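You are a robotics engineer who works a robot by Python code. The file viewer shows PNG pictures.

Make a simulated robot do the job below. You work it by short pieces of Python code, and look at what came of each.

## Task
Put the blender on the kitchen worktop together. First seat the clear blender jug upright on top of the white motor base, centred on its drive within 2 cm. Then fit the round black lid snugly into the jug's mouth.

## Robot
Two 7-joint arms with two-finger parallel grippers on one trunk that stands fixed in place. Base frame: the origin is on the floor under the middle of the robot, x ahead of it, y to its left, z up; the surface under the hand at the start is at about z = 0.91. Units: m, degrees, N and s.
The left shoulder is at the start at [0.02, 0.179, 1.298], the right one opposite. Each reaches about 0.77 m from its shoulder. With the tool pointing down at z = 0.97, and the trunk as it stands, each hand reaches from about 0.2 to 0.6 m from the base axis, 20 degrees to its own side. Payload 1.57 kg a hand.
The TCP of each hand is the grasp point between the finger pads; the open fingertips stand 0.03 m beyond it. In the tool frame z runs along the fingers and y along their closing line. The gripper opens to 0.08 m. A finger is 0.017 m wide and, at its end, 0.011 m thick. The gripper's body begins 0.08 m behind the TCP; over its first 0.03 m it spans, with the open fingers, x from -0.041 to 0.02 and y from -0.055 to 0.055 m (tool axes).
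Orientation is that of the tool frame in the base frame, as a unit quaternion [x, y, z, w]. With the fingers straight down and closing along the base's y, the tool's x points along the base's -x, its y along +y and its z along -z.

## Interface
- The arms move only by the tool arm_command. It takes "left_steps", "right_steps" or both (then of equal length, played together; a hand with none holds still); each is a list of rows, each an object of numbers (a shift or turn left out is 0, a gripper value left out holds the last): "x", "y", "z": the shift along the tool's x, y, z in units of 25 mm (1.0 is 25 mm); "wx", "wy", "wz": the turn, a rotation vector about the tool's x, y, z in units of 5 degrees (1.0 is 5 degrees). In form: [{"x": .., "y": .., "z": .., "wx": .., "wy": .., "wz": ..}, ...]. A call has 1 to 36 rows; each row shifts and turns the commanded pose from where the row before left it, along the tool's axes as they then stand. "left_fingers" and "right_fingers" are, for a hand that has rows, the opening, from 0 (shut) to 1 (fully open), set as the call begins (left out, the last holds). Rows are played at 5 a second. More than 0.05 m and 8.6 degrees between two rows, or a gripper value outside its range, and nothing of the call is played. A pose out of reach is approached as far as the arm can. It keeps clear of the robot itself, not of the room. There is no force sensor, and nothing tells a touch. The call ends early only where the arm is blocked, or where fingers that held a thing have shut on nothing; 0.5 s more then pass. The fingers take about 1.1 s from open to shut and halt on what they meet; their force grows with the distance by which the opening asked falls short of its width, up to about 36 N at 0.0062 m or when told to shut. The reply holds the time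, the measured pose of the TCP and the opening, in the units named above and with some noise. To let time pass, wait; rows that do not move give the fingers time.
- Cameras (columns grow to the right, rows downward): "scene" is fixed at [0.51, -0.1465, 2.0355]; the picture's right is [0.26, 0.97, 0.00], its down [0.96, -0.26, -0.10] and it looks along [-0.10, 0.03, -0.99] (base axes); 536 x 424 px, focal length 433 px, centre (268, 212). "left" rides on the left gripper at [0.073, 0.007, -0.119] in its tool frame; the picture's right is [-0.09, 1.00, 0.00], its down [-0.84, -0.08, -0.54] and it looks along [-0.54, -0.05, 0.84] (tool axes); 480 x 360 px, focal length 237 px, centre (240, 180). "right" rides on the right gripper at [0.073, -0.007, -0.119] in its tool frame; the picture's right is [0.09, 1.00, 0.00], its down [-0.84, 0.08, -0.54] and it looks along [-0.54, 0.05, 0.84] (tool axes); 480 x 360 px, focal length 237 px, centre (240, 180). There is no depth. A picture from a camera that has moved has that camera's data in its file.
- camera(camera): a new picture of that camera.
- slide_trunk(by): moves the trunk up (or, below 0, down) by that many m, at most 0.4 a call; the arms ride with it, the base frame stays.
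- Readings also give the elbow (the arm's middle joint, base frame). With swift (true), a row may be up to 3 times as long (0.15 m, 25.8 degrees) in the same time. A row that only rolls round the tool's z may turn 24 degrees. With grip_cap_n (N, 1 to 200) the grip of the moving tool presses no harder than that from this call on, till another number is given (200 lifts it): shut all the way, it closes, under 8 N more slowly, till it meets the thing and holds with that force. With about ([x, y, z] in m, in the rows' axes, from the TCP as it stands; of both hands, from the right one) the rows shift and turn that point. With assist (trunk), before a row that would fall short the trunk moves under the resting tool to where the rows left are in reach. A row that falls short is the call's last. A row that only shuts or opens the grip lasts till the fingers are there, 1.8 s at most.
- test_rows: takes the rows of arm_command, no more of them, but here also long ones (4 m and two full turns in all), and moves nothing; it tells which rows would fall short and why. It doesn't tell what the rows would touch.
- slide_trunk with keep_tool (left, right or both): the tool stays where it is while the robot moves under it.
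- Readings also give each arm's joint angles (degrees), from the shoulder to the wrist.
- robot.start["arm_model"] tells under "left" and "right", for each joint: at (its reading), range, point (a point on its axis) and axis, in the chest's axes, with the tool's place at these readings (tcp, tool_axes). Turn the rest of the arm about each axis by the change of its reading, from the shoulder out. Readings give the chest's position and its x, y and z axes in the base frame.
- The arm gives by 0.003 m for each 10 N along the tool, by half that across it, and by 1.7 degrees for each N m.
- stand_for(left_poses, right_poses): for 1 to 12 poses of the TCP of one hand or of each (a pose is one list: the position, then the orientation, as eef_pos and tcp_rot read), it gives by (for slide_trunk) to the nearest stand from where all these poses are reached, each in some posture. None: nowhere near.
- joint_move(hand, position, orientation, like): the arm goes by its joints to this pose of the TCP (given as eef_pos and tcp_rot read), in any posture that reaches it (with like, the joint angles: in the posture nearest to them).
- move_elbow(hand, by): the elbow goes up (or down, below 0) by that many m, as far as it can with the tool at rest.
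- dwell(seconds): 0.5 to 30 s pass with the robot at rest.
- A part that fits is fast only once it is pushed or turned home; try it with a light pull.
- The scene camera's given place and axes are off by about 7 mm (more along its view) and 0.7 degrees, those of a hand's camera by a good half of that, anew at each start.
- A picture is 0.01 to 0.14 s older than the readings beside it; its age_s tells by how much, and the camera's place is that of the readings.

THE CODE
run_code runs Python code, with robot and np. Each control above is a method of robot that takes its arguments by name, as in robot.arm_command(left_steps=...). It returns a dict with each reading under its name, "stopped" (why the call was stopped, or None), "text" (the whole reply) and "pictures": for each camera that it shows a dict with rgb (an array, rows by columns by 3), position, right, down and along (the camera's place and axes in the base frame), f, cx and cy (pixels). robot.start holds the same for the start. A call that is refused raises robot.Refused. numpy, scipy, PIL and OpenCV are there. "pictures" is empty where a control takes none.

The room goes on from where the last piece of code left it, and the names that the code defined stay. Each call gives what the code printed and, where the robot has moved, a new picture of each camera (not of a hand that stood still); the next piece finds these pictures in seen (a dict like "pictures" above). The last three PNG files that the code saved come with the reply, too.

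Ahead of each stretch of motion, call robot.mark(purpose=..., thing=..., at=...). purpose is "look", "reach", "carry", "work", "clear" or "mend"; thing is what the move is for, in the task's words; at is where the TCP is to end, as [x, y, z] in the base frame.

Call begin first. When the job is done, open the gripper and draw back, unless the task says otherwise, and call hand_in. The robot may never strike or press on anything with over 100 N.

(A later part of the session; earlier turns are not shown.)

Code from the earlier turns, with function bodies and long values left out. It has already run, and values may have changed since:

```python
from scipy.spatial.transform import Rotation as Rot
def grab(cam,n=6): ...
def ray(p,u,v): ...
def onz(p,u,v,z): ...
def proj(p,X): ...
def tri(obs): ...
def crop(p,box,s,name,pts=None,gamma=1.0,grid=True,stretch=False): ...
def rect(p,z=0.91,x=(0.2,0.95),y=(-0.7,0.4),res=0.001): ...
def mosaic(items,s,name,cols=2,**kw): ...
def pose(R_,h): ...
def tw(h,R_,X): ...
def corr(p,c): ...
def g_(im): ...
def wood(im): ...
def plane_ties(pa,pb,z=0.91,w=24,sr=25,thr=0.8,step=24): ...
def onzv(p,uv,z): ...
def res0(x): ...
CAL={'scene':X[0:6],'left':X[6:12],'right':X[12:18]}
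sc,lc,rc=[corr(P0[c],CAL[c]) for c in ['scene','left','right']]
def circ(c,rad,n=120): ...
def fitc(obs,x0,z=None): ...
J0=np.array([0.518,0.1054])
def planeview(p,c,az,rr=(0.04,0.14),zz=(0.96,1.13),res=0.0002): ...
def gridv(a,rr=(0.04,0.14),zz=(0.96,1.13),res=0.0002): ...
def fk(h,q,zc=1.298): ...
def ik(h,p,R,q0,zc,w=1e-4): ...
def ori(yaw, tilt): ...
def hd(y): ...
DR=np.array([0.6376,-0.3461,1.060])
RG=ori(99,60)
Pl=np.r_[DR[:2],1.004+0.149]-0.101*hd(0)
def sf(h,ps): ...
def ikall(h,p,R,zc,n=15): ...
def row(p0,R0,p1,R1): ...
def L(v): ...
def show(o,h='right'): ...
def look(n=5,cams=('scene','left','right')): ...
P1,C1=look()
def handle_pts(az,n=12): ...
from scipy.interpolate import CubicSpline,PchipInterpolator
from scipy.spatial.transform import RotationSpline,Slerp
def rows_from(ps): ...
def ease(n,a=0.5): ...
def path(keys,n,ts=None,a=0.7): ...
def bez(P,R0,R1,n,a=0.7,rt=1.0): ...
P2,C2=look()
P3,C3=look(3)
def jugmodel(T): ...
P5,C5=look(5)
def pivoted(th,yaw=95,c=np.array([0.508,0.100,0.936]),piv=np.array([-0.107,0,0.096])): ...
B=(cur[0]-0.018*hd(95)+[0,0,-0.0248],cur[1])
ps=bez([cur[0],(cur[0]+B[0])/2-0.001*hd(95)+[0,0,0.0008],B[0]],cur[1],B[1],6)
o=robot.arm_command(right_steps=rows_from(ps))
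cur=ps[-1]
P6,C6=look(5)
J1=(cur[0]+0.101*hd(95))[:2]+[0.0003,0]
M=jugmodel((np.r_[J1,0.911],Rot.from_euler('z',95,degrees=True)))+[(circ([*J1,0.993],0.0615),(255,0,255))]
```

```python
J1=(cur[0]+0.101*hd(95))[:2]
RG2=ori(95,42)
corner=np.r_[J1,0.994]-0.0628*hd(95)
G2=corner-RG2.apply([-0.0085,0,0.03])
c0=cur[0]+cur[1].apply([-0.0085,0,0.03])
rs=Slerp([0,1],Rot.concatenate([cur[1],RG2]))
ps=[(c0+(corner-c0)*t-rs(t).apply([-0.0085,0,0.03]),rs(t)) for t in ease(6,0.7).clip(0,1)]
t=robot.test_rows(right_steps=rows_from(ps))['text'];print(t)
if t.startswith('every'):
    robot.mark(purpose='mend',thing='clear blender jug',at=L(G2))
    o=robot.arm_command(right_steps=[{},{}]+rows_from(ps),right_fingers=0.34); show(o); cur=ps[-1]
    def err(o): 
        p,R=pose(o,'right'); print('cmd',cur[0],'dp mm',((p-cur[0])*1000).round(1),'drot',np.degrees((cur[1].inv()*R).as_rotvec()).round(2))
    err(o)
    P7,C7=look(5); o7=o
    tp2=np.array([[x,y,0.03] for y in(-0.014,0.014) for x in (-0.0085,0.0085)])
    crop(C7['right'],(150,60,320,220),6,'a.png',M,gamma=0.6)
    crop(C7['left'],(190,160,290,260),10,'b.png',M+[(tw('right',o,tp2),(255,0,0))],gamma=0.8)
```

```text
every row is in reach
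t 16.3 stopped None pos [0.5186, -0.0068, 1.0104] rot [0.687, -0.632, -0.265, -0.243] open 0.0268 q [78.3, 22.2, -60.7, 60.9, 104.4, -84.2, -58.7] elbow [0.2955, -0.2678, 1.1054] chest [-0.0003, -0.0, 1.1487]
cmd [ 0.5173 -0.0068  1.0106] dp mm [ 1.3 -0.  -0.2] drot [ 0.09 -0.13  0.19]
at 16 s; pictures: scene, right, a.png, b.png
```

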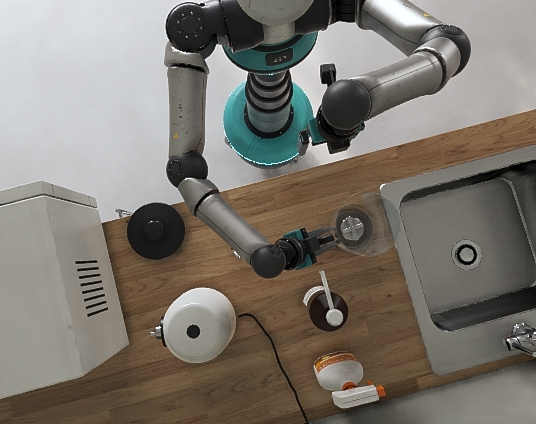

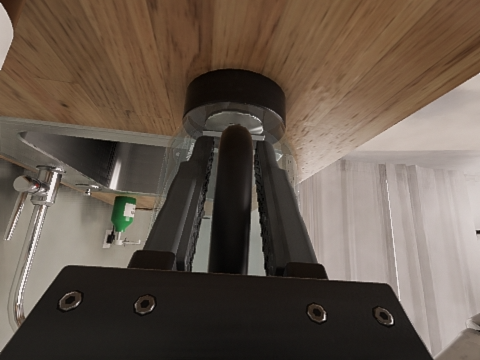

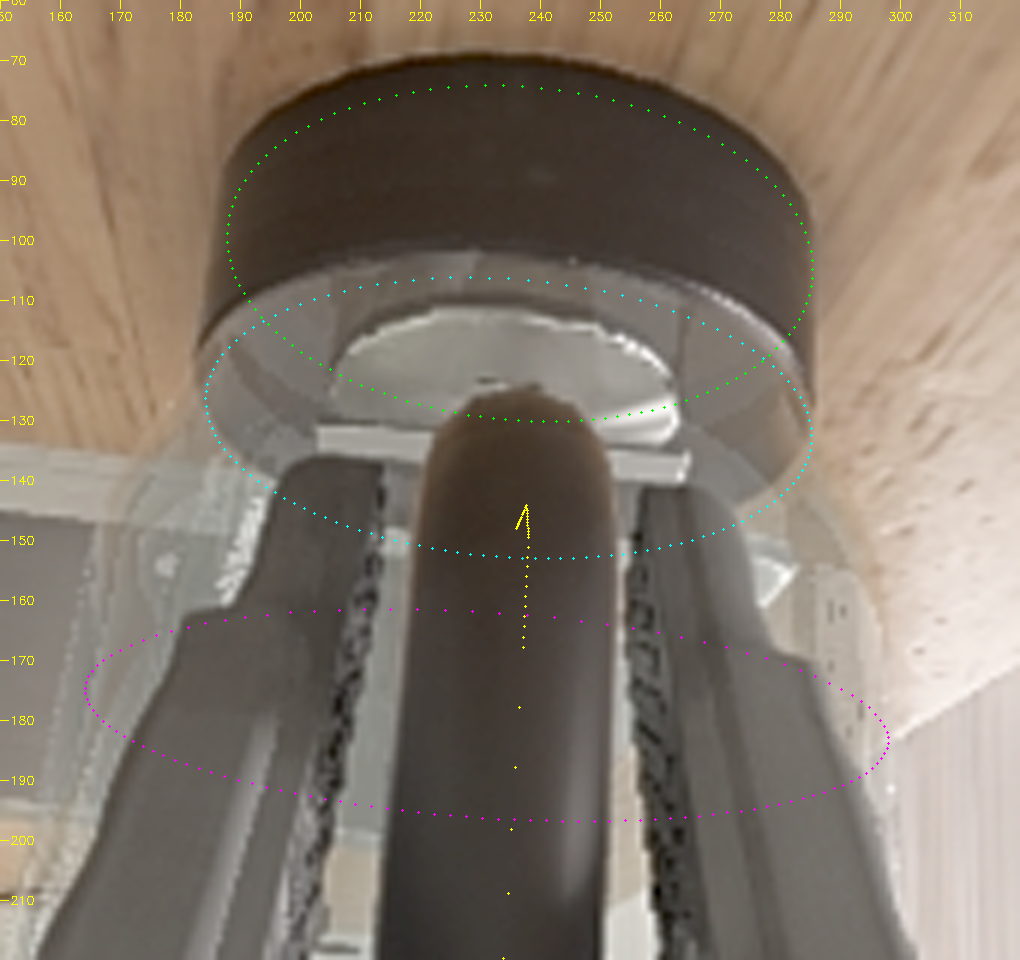

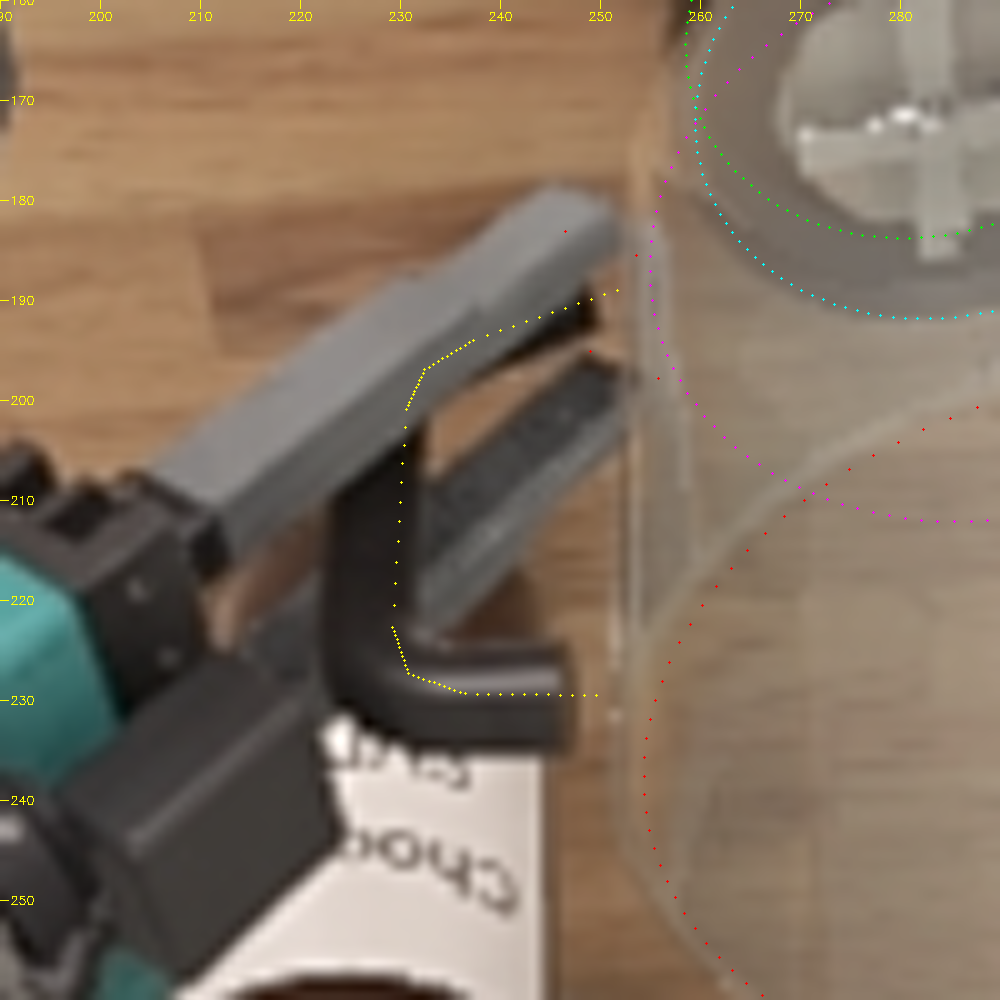

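```python
o=robot.arm_command(right_steps=[{}],right_fingers=0); show(o); err(o)
P8,C8=look(3); o8=o
RT=np.linalg.norm(G2[:2]-J1); ZT=G2[2]
def jugpose(x,y,dz,yaw,tilt=42): return (np.array([x,y,ZT+dz])-RT*hd(yaw),ori(yaw,tilt))
if 0.009<o['right_opening']<0.022:
    A=jugpose(0.500,0.072,0.04,91)
    robot.mark(purpose='carry',thing='clear blender jug',at=L(jugpose(*DR[:2],0.149,0)[0]))
    ps=bez([cur[0],cur[0]+[0,0,0.035],A[0]],RG2,RG2,7)
    rs=Slerp([0,1],Rot.concatenate([RG2,A[1]])); ps=[(p,rs(t**2)) for (p,_),t in zip(ps,ease(7,0.7).clip(0,1))]
    o=robot.arm_command(right_steps=rows_from(ps)); show(o); cur=ps[-1]; err(o)
    P9,C9=look(3); o9=o
    mosaic([(C['right'],(165,45,305,185)) for C in (C7,C8,C9)],4,'a.png',cols=3,gamma=0.6)
    crop(C9['left'],(180,130,330,280),6,'b.png',gamma=0.8)
```

```text
t 16.9 stopped None pos [0.5177, -0.0077, 1.01] rot [0.687, -0.631, -0.265, -0.243] open 0.0177 q [78.3, 22.3, -60.7, 61.0, 104.3, -84.2, -58.8] elbow [0.2963, -0.2648, 1.1029] chest [-0.0003, -0.0001, 1.1487]
cmd [ 0.5173 -0.0068  1.0106] dp mm [ 0.4 -0.9 -0.6] drot [ 0.06 -0.16  0.11]
t 18.9 stopped None pos [0.502, -0.0188, 1.0504] rot [0.666, -0.655, -0.256, -0.249] open 0.0177 q [80.9, 27.9, -60.6, 71.1, 105.9, -83.7, -48.6] elbow [0.2882, -0.2925, 1.1209] chest [-0.0001, 0.0, 1.149]
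cmd [ 0.5016 -0.0172  1.0506] dp mm [ 0.4 -1.6 -0.2] drot [-0.18  0.16  0.12]
at 19 s; pictures: scene, right, a.png, b.png
```

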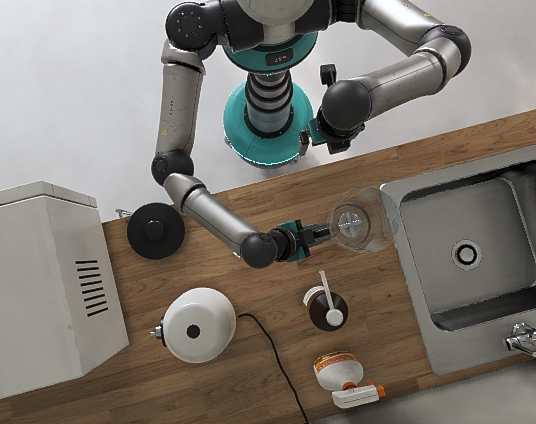

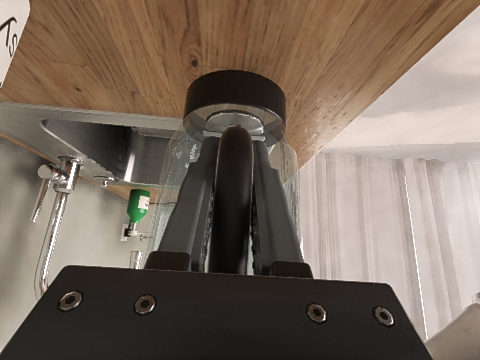

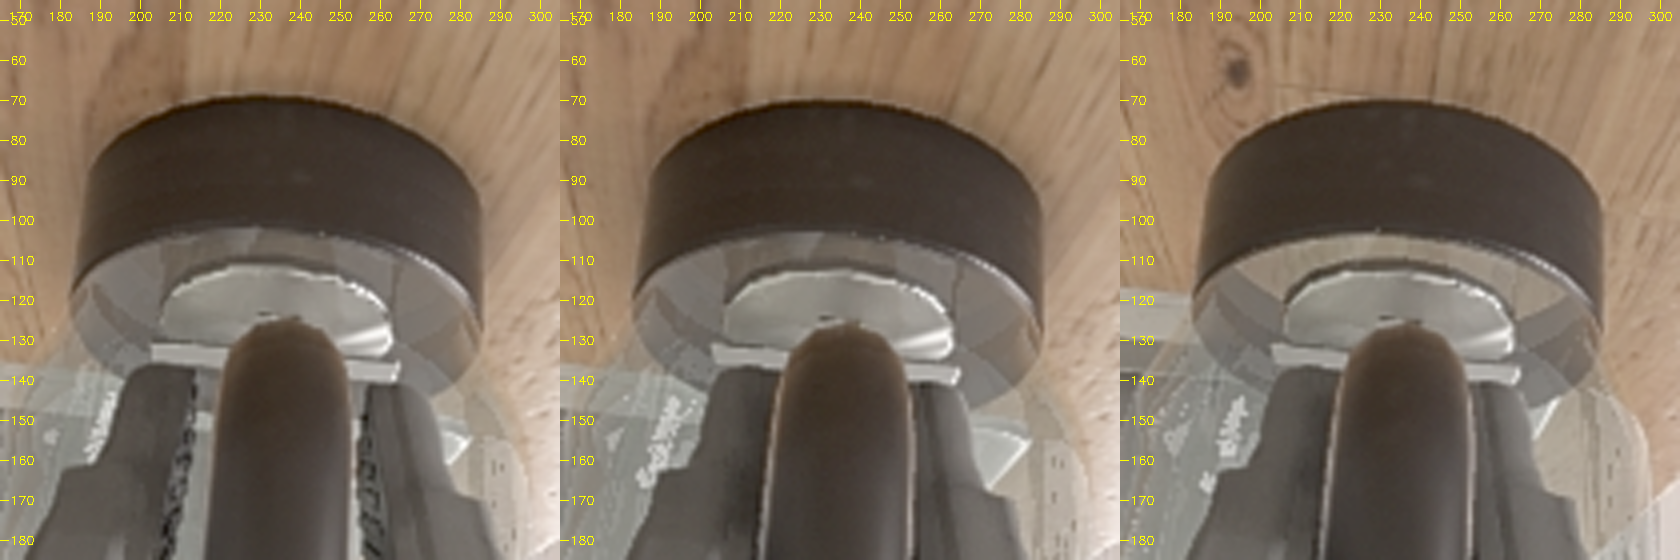

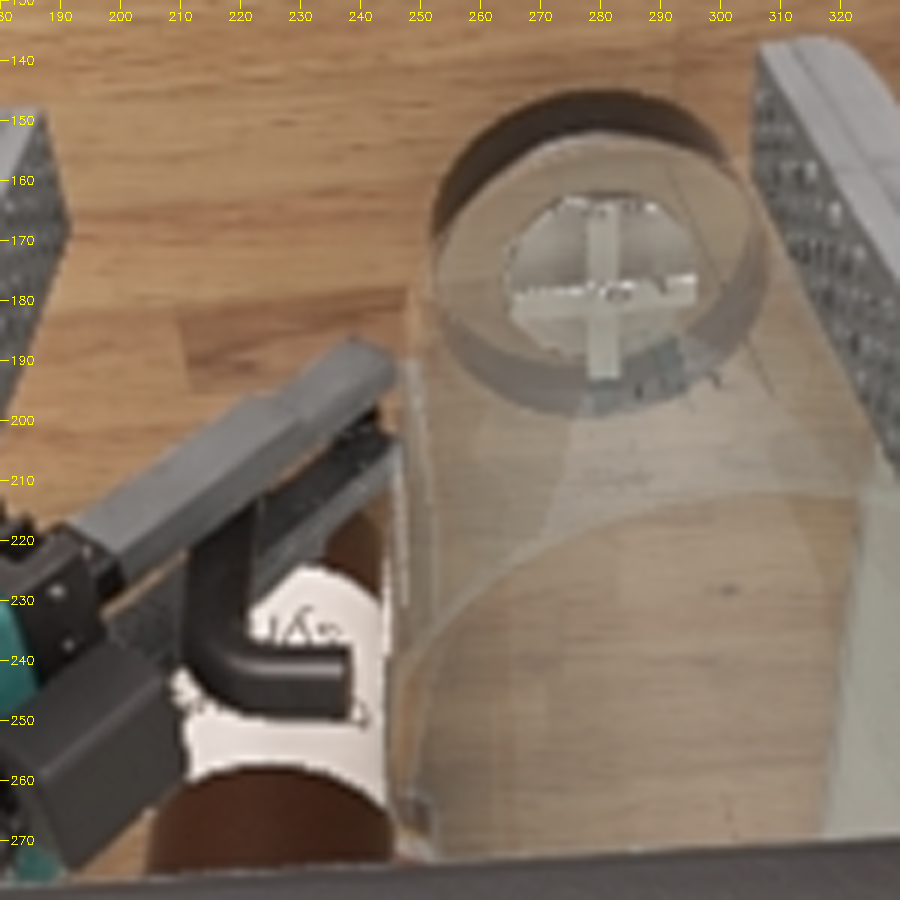

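```python
K=np.array([(0.500,0.072,0.04,91),(0.478,-0.05,0.085,64),(0.495,-0.18,0.155,36),(0.56,-0.29,0.183,14),(DR[0]+0.001,DR[1],0.166,0)])
ts=np.r_[0,np.cumsum(np.linalg.norm(np.diff(K[:,:3],axis=0),axis=1))];ts/=ts[-1]
KK=CubicSpline(ts,K,bc_type='natural')(ease(24,0.9))
for k in KK: print(k.round(3),'spout',(np.hypot(k[0]-0.575,k[1]+0.05)-0.069).round(3),'base',(np.hypot(*(k[:2]-DR[:2]))-0.145).round(3))
ps=[jugpose(*k) for k in KK]
t=robot.test_rows(right_steps=rows_from(ps))['text'];print(t)
if t.startswith('every'):
    robot.mark(purpose='carry',thing='clear blender jug',at=L(jugpose(*DR[:2],0.149,0)[0]))
    o=robot.arm_command(right_steps=rows_from(ps)); show(o); cur=ps[-1]; err(o)
    P10,C10=look(5); o10=o
    M=jugmodel((np.r_[DR[:2],0.911+0.166],Rot.identity()))+[(circ(DR,0.0148,40),(255,0,255))]
    crop(C10['right'],(140,30,330,200),6,'a.png',M,gamma=0.8)
    crop(C10['scene'],(130,280,250,400),8,'b.png',M)
```

```text
[ 0.5    0.072  0.04  91.   ] spout 0.074 base 0.295
[ 0.499  0.068  0.041 90.076] spout 0.071 base 0.291
[ 0.497  0.06   0.044 88.242] spout 0.065 base 0.284
[ 0.494  0.047  0.048 85.583] spout 0.057 base 0.274
[ 0.491  0.032  0.053 82.188] spout 0.048 base 0.261
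[ 0.487  0.014  0.059 78.149] spout 0.04 base 0.245
[ 0.483 -0.007  0.067 73.568] spout 0.032 base 0.228
[ 0.48  -0.029  0.076 68.553] spout 0.028 base 0.209
[ 0.478 -0.054  0.087 63.219] spout 0.028 base 0.188
[ 0.477 -0.078  0.1   57.676] spout 0.033 base 0.167
[ 0.478 -0.104  0.114 52.018] spout 0.042 base 0.145
[ 0.482 -0.13   0.129 46.325] spout 0.054 base 0.121
[ 0.488 -0.157  0.144 40.671] spout 0.069 base 0.096
[ 0.497 -0.184  0.157 35.125] spout 0.087 base 0.07
[ 0.508 -0.212  0.168 29.762] spout 0.106 base 0.042
[ 0.521 -0.238  0.176 24.68 ] spout 0.126 base 0.014
[ 0.536 -0.261  0.181 19.97 ] spout 0.146 base -0.013
[ 0.552 -0.282  0.183 15.705] spout 0.164 base -0.039
[ 0.57  -0.299  0.182 11.937] spout 0.18 base -0.063
[ 0.587 -0.313  0.179  8.67 ] spout 0.194 base -0.084
[ 0.603 -0.324  0.176  5.89 ] spout 0.206 base -0.104
[ 0.616 -0.333  0.172  3.602] spout 0.217 base -0.12
[ 0.627 -0.339  0.169  1.83 ] spout 0.225 base -0.133
[ 0.635 -0.344  0.167  0.613] spout 0.231 base -0.141
[ 0.639 -0.346  0.166  0.   ] spout 0.234 base -0.144
every row is in reach
t 25.0 stopped None pos [0.5497, -0.3455, 1.1771] rot [0.0, 0.934, 0.003, 0.356] open 0.0177 q [94.3, 56.5, -57.5, 80.8, 70.9, -86.8, 19.2] elbow [0.2004, -0.4095, 1.1751] chest [0.0002, -0.0002, 1.1488]
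cmd [ 0.5494 -0.3461  1.1766] dp mm [0.3 0.6 0.5] drot [-0.32  0.27  0.12]
at 25 s; pictures: scene, right, a.png, b.png
```

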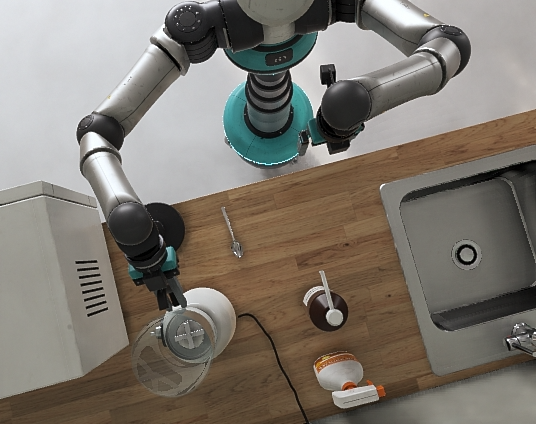

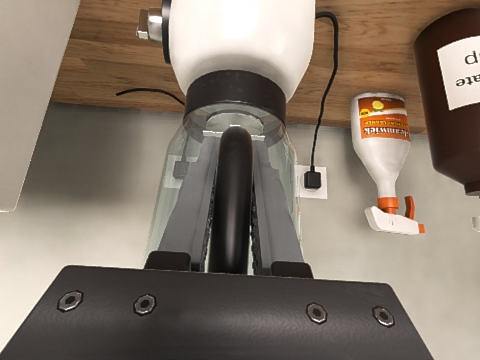

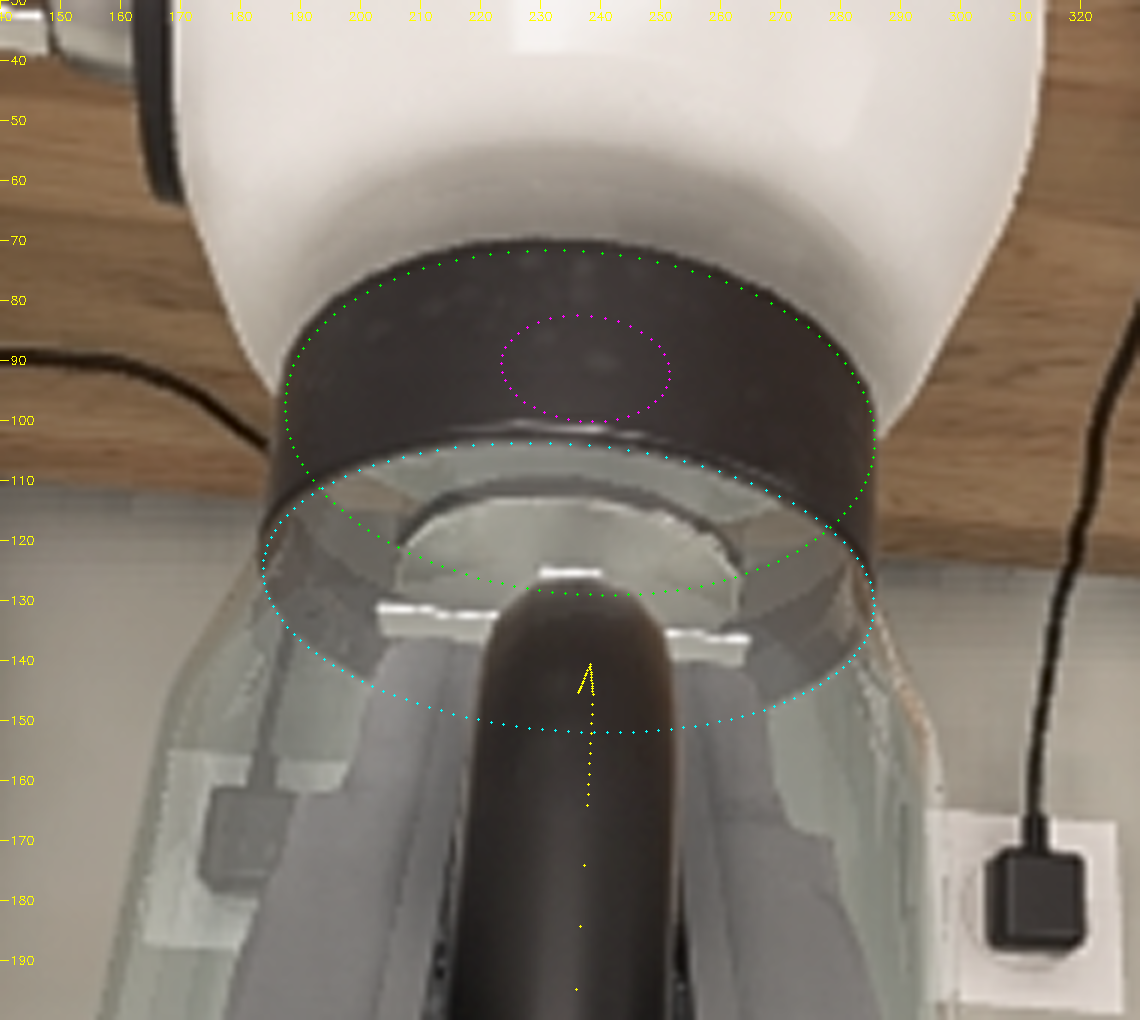

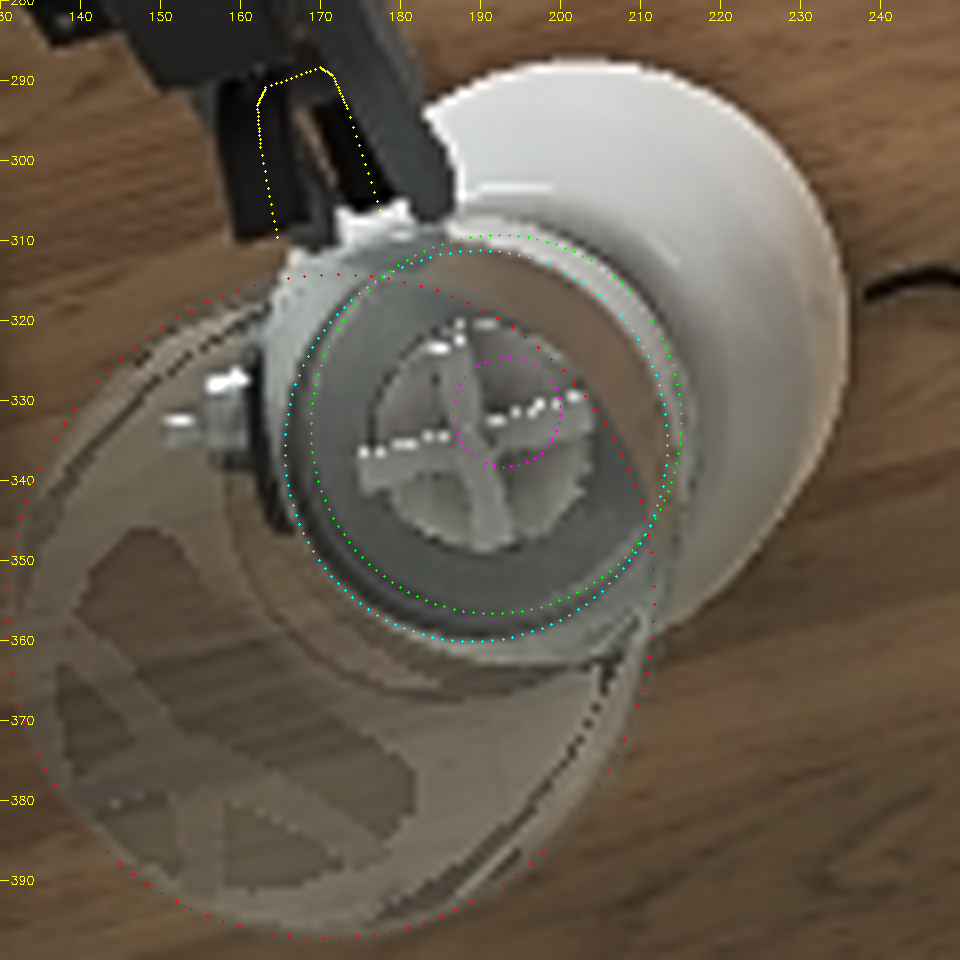

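```python
def line(a,b,n,e=1.0): return bez([a[0],b[0]],a[1],b[1],n,a=e)
A=jugpose(DR[0]+0.001,DR[1],0.1478,0)
robot.mark(purpose='carry',thing='clear blender jug',at=L(A[0]))
ps=line(cur,A,5)
o=robot.arm_command(right_steps=rows_from(ps)); show(o); cur=ps[-1]; err(o)
P11,C11=look(5); o11=o
M=jugmodel((np.r_[DR[:2],1.0595],Rot.identity()))+[(circ(DR,0.0148,40),(255,0,255))]
mosaic([(C['right'],(160,30,310,180)) for C in (C10,C11)],5,'a.png',gamma=0.8)
crop(C11['scene'],(130,280,250,400),8,'b.png',M)
```

```text
t 26.3 stopped None pos [0.5493, -0.3457, 1.1603] rot [-0.001, 0.932, -0.001, 0.361] open 0.0177 q [91.4, 58.5, -57.4, 84.2, 70.4, -84.3, 20.6] elbow [0.1925, -0.4159, 1.1671] chest [-0.0005, -0.0001, 1.1489]
cmd [ 0.5494 -0.3461  1.1584] dp mm [-0.1  0.4  1.9] drot [ 0.07 -0.35 -0.15]
at 26 s; pictures: scene, right, a.png, b.png
```

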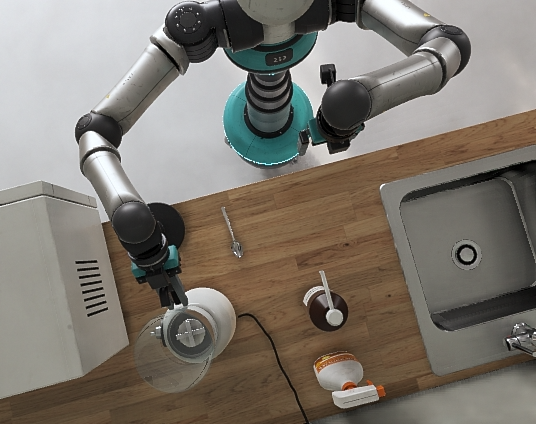

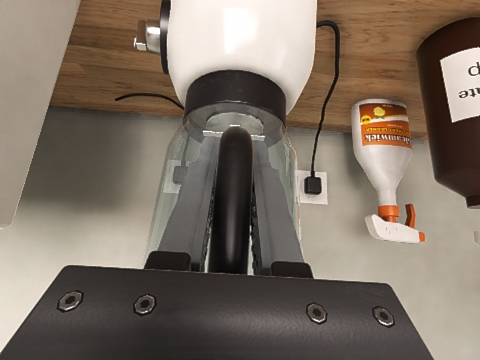

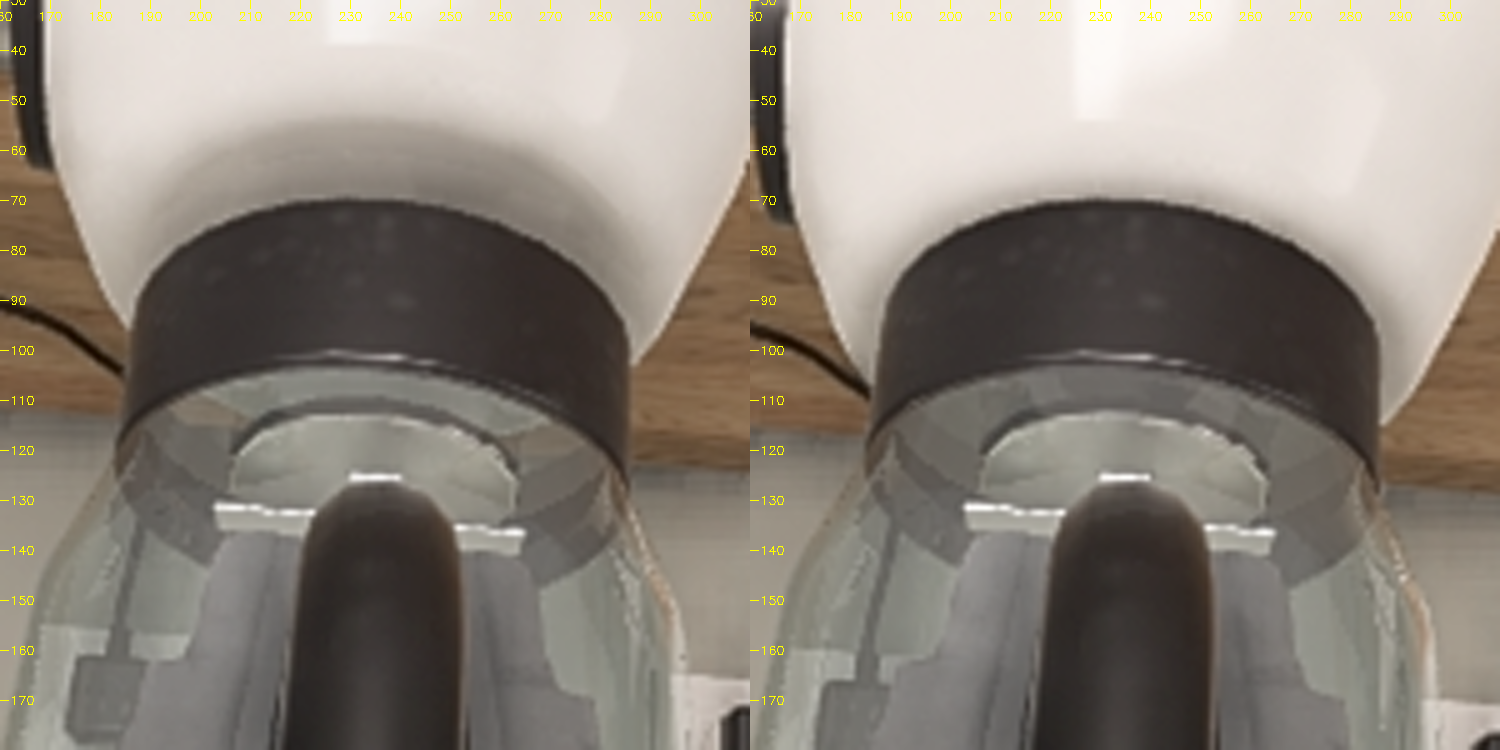

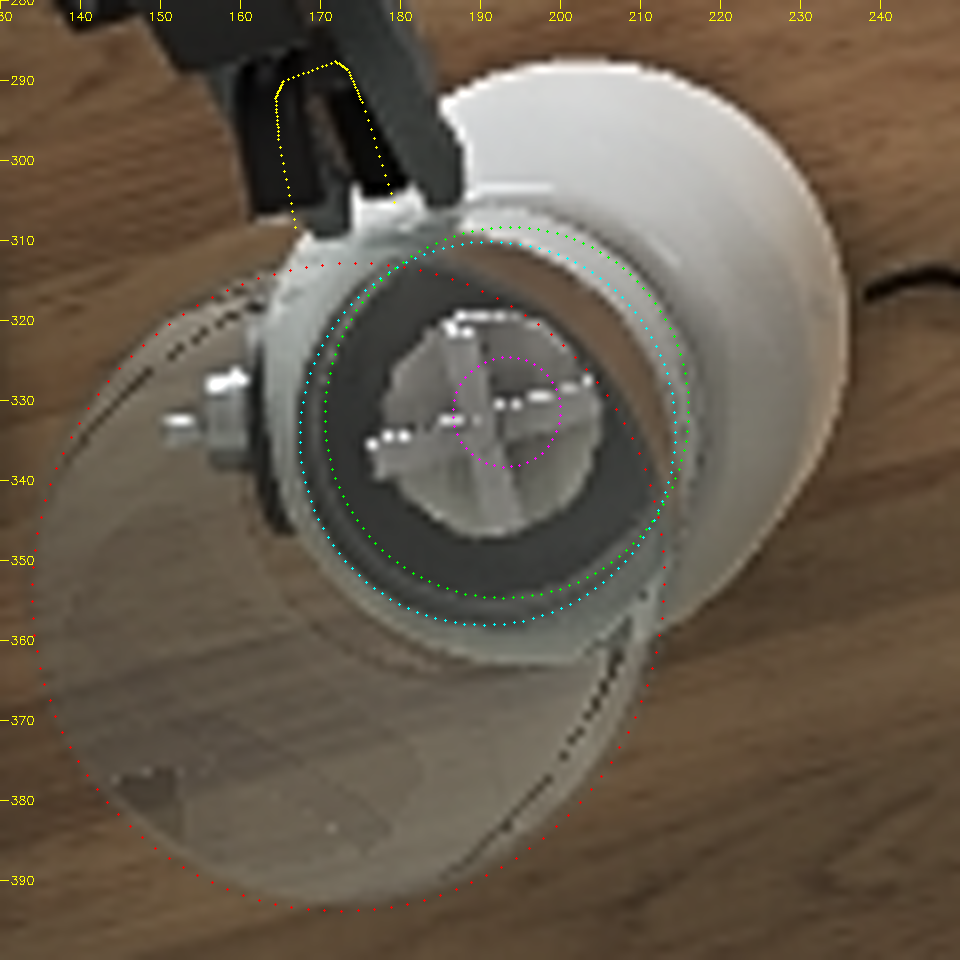

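```python
LC=np.array([0.386,-0.404]); YL=-10; RL=ori(YL,30)
def lidgrasp(c,ztop): return np.r_[c,ztop+0.0015]-0.003*hd(YL)-RL.apply([0.0085,0,0.03])
LG=lidgrasp(LC,0.931); PREL=LG+[-0.005,0,0.05]
ps=bez([cur[0],cur[0]+[-0.10,0,0.01],[0.37,-0.36,1.15],PREL+[0,0,0.06],PREL],cur[1],cur[1],17,a=0.9)
rs=Slerp([0,1],Rot.concatenate([cur[1],RL])); ps=[(p,rs(np.clip((t-0.15)/0.85,0,1))) for (p,_),t in zip(ps,ease(17,0.9))]
for p,R in ps: print(p.round(3),end='')
t=robot.test_rows(right_steps=rows_from(ps+[(LG,RL)]))['text'];print(t)
if t.startswith('every'):
    robot.mark(purpose='clear',thing='clear blender jug',at=L(cur[0]))
    o=robot.arm_command(right_steps=[{}],right_fingers=0.5); show(o)
    robot.mark(purpose='reach',thing='round black lid',at=L(LG))
    o=robot.arm_command(right_steps=rows_from(ps),right_fingers=1.0); show(o); cur=ps[-1]; err(o)
    P12,C12=look(6); o12=o
    ML=[(circ([*LC,0.931],0.073),(255,0,0)),(circ([*LC,0.9455],0.0254,60),(0,255,0)),(circ([*LC,0.931],0.0254,60),(0,255,255))]
    crop(C12['right'],(120,0,350,200),6,'a.png',ML,gamma=0.6)
    crop(C12['scene'],(120,280,250,400),8,'b.png',M)
```

```text
[ 0.549 -0.346  1.158][ 0.543 -0.346  1.159][ 0.531 -0.346  1.16 ][ 0.514 -0.347  1.161][ 0.493 -0.348  1.16 ][ 0.47  -0.35   1.158][ 0.448 -0.354  1.153][ 0.427 -0.359  1.145][ 0.409 -0.365  1.134][ 0.395 -0.372  1.12 ][ 0.384 -0.38   1.103][ 0.377 -0.387  1.085][ 0.373 -0.393  1.067][ 0.371 -0.397  1.05 ][ 0.371 -0.4    1.035][ 0.371 -0.402  1.024][ 0.371 -0.402  1.016][ 0.371 -0.402  1.013]every row is in reach
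t 27.5 stopped None pos [0.5501, -0.3476, 1.1562] rot [0.0, 0.934, 0.001, 0.357] open 0.0397 q [91.1, 58.4, -57.4, 83.7, 70.6, -84.3, 20.2] elbow [0.1922, -0.4157, 1.1676] chest [-0.0005, -0.0001, 1.1488]
t 31.2 stopped None pos [0.3713, -0.4025, 1.0112] rot [0.085, 0.962, -0.024, 0.259] open 0.0801 q [75.2, 97.0, -66.8, 121.5, 78.0, -71.8, 37.1] elbow [0.0113, -0.4714, 1.1601] chest [0.0001, -0.0002, 1.1474]
cmd [ 0.3705 -0.4022  1.0127] dp mm [ 0.8 -0.3 -1.5] drot [ 0.17 -0.15  0.05]
at 31 s; pictures: scene, right, a.png, b.png
```

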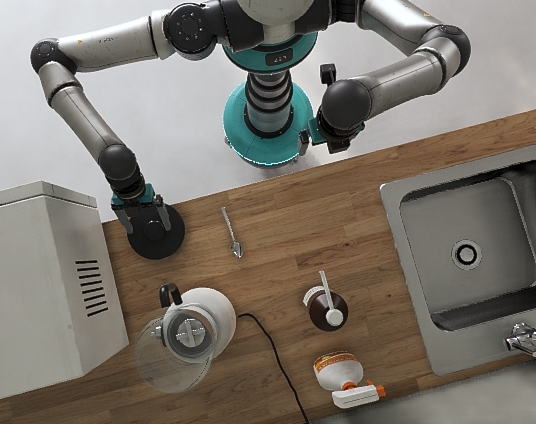

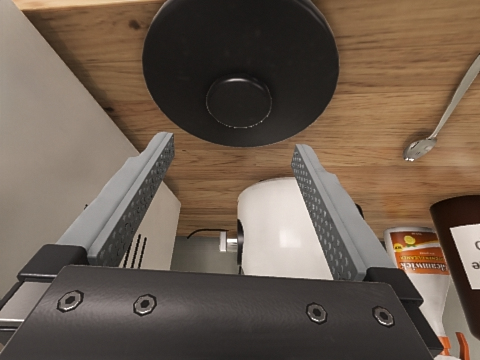

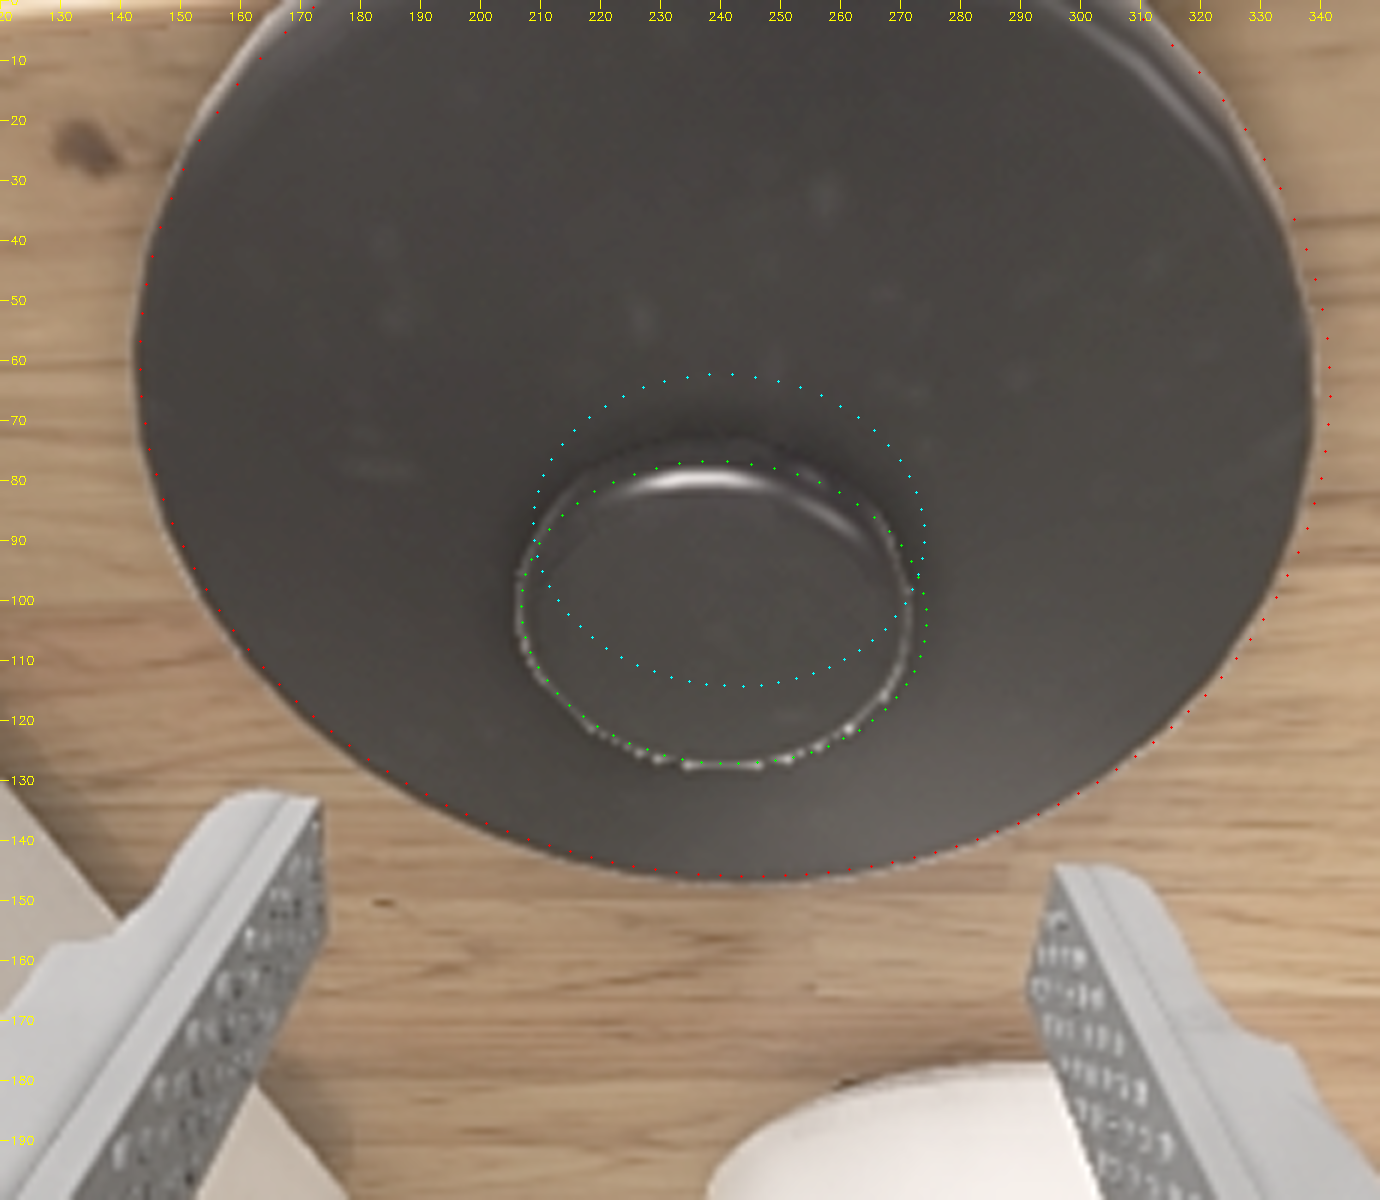

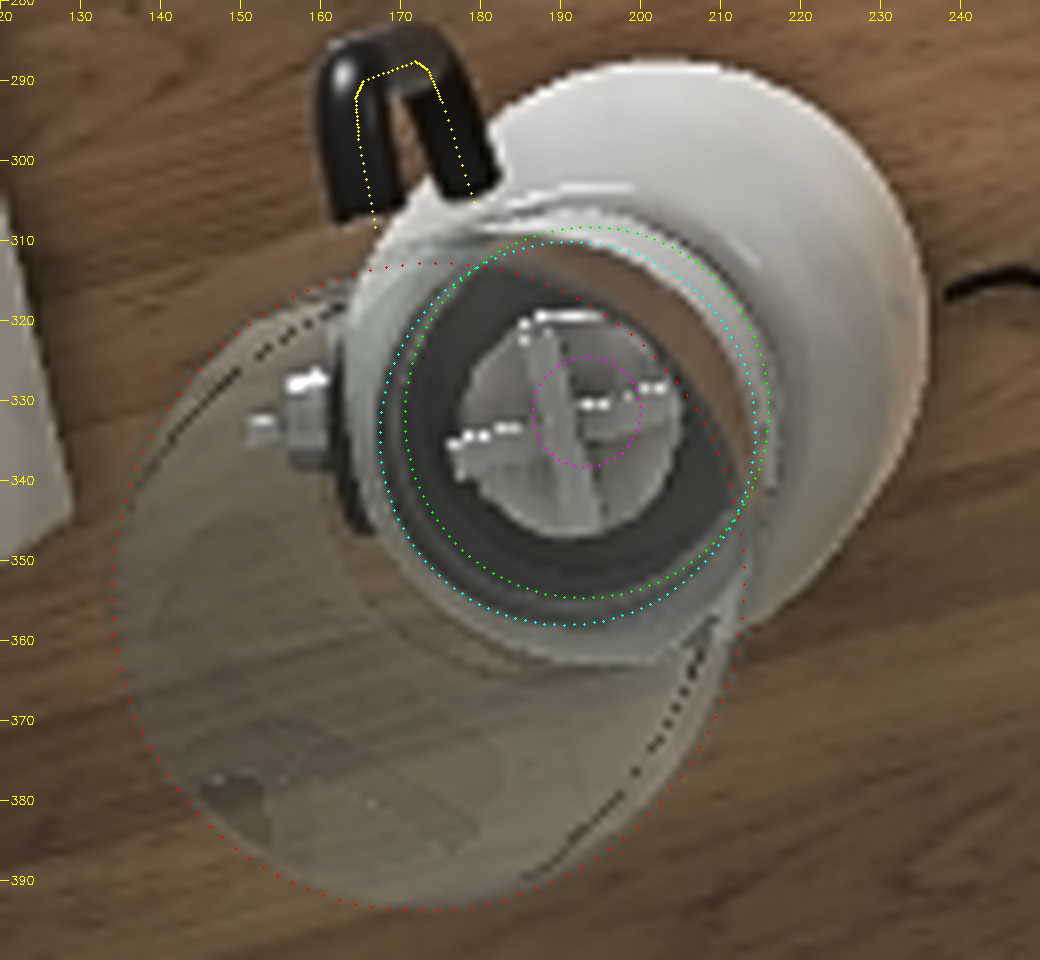

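```python
P12['right']=grab('right',16); C12['right']=corr(P12['right'],CAL['right'])
def enh(p,lo,hi):
    q=dict(p); q['rgb']=(np.clip((p['rgb'].astype(float)-lo)/(hi-lo),0,1)*255).astype(np.uint8); return q
crop(enh(C12['right'],15,55),(130,0,350,160),6,'a.png')
mosaic([(enh(rc,15,45),(150,40,235,125)),(enh(lc,15,55),(25,65,110,150)),(enh(C10['left'],15,55),(0,85,85,170)),(enh(sc,15,45),(115,190,200,275))],8,'b.png')
```

```text
at 31 s; pictures: a.png, b.png
```

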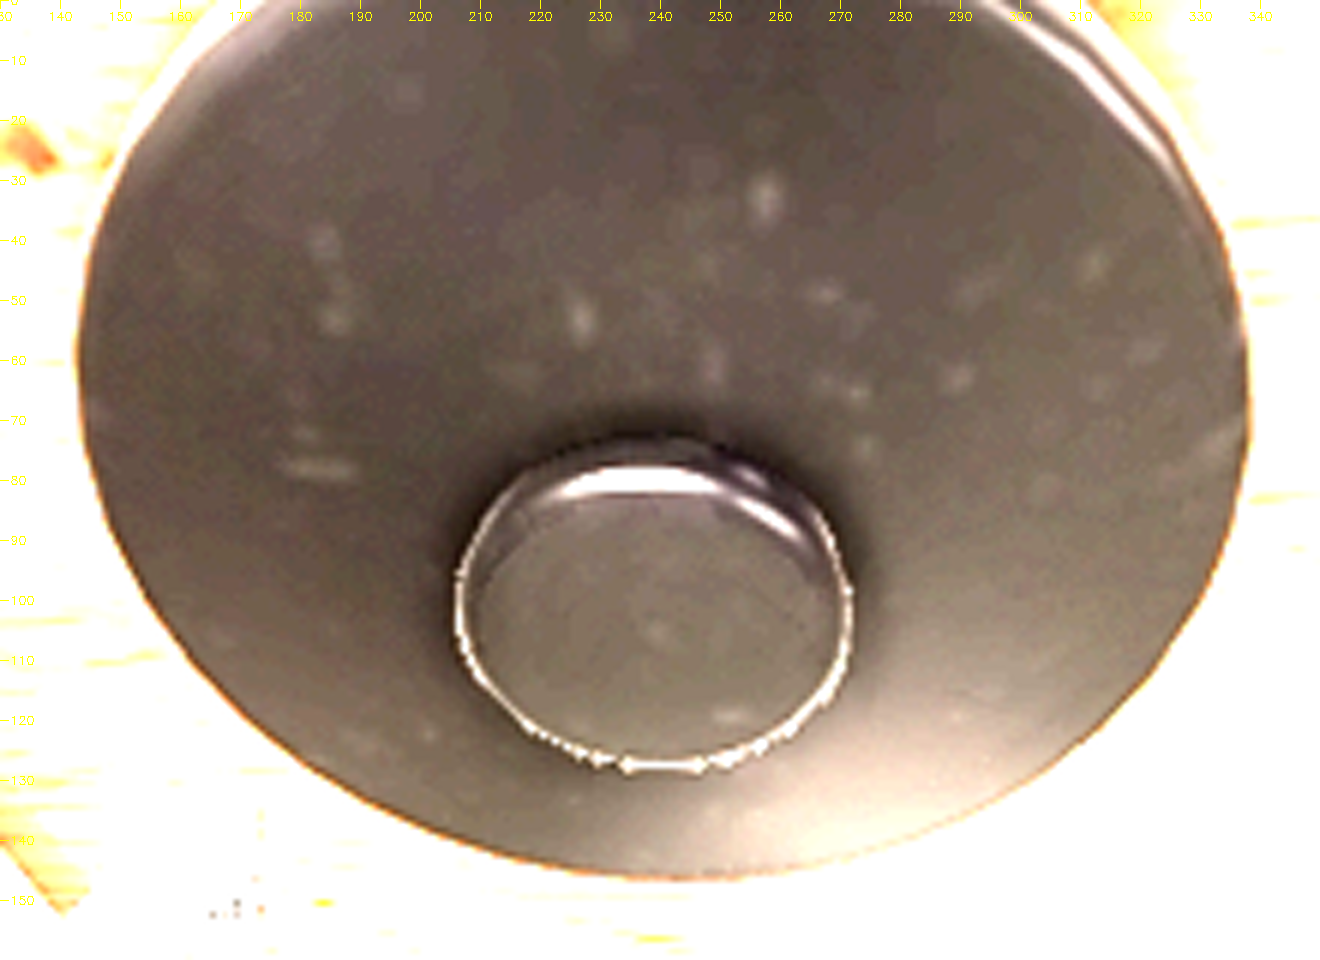

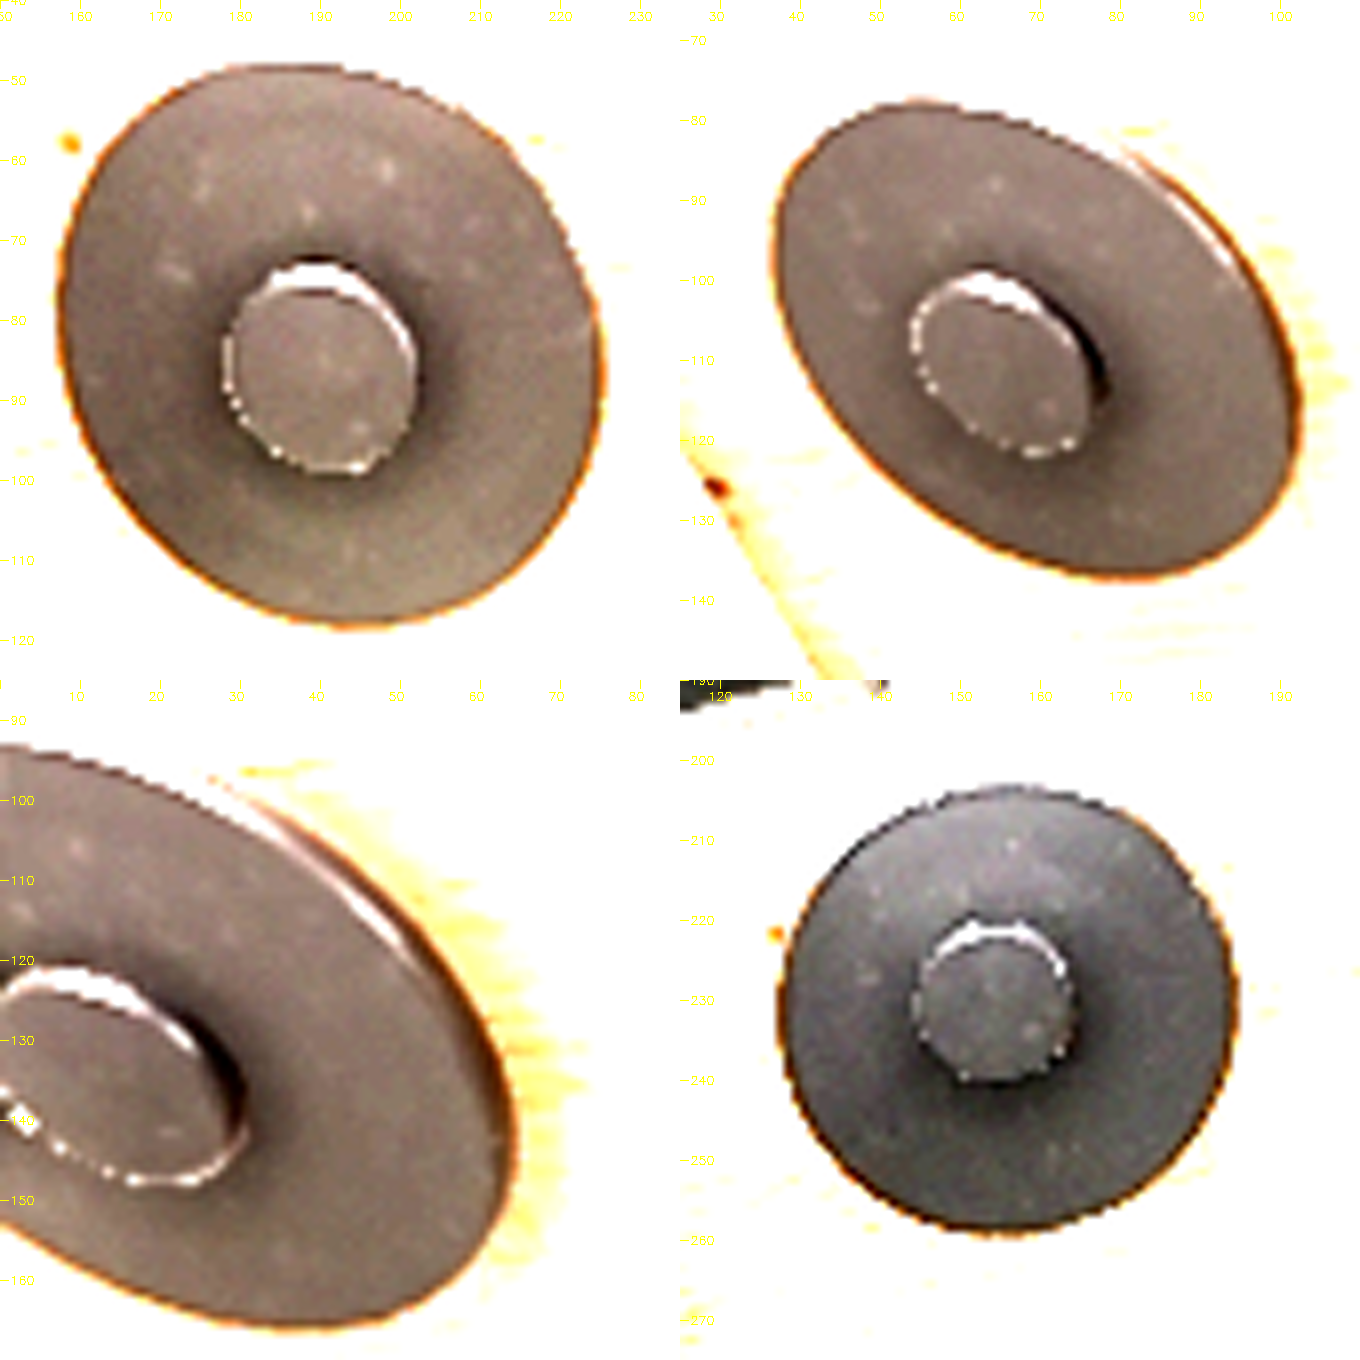

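```python
r12=C12['right']; l10=C10['left']
sm={'a':[(r12,257.6,33),(rc,198.3,61),(lc,64.3,87.8),(l10,9.6,105.8),(sc,156.6,210.6)],
'b':[(r12,227,53.2),(rc,188.5,66.5),(lc,59.2,93.2),(l10,3,114),(sc,150.6,216.5)],
'c':[(r12,183.5,78),(rc,172.3,73.9),(lc,48.5,102.8),(sc,138.5,227)],
'd':[(r12,289.7,63),(rc,210.8,72.3),(l10,28.3,116.5)],
'e':[(r12,312,44),(rc,216,66.3),(lc,80,89.8),(l10,29,109)],
'knobtop':[(r12,252.5,119.5),(rc,195,93.4),(lc,71,116),(l10,21.2,141.5),(sc,158.8,233.7)]}
for k,v in sm.items():
    X_,e=tri(v); print(k,X_,'r',np.linalg.norm(X_[:2]-LC).round(4),np.array(e).tolist(),'without r12',tri(v[1:])[0])
print('knot',tri([(r12,134.5,24.7),(rc,158.6,57.7),(sc,127,221.5)]))
for z in (0.936,0.938,0.94,0.942,0.944,0.946,0.948):
    print(z,'base near r',np.linalg.norm(onz(r12,238,72,z)[:2]-LC).round(4),'top far r',np.linalg.norm(onz(r12,240,128.2,z)[:2]-LC).round(4),'flat near',np.linalg.norm(onz(r12,238,82,z)[:2]-LC).round(4),'width',np.linalg.norm(onz(r12,205.5,99,z)-onz(r12,272.3,101,z)).round(4))
```

```text
a [ 0.3369 -0.3891  0.9362] r 0.0513 [[1.5, -2.3], [-0.2, -0.2], [-0.4, -0.2], [0.8, 1.3], [-0.2, -0.1]] without r12 [ 0.3367 -0.389   0.9358]
b [ 0.3482 -0.4081  0.9366] r 0.0381 [[2.5, -2.3], [0.2, -0.5], [-0.8, 0.4], [1.0, 0.6], [-0.4, 0.1]] without r12 [ 0.3479 -0.4076  0.9364]
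c [ 0.3662 -0.4427  0.9364] r 0.0434 [[1.5, -1.0], [-0.3, -0.1], [-0.3, 0.3], [0.1, -0.0]] without r12 [ 0.3662 -0.4426  0.9354]
d [ 0.3561 -0.3664  0.9379] r 0.0481 [[5.4, -2.7], [-1.6, 0.1], [0.2, 0.5]] without r12 [ 0.3547 -0.3627  0.9416]
e [ 0.344  -0.3552  0.9385] r 0.0644 [[4.7, -2.4], [-1.2, 0.3], [-0.8, -0.2], [1.3, 0.6]] without r12 [ 0.343  -0.3524  0.9422]
knobtop [ 0.3968 -0.3944  0.9496] r 0.0145 [[1.1, -0.5], [-0.4, -0.4], [-0.2, -0.2], [0.7, 1.1], [-0.2, -0.2]] without r12 [ 0.3967 -0.3941  0.9498]
knot (array([ 0.3416, -0.4745,  0.9127]), [array([0.1, 0.1]), array([-0.1, -0.1]), array([0.1, 0. ])])
0.936 base near r 0.0217 top far r 0.0382 flat near 0.0133 width 0.0529
0.938 base near r 0.0232 top far r 0.0358 flat near 0.015 width 0.0521
0.94 base near r 0.0248 top far r 0.0334 flat near 0.0167 width 0.0514
0.942 base near r 0.0264 top far r 0.0309 flat near 0.0184 width 0.0506
0.944 base near r 0.028 top far r 0.0285 flat near 0.02 width 0.0499
0.946 base near r 0.0295 top far r 0.0261 flat near 0.0217 width 0.0491
0.948 base near r 0.0311 top far r 0.0237 flat near 0.0234 width 0.0484
at 31 s; pictures: none, as the robot has not moved
```

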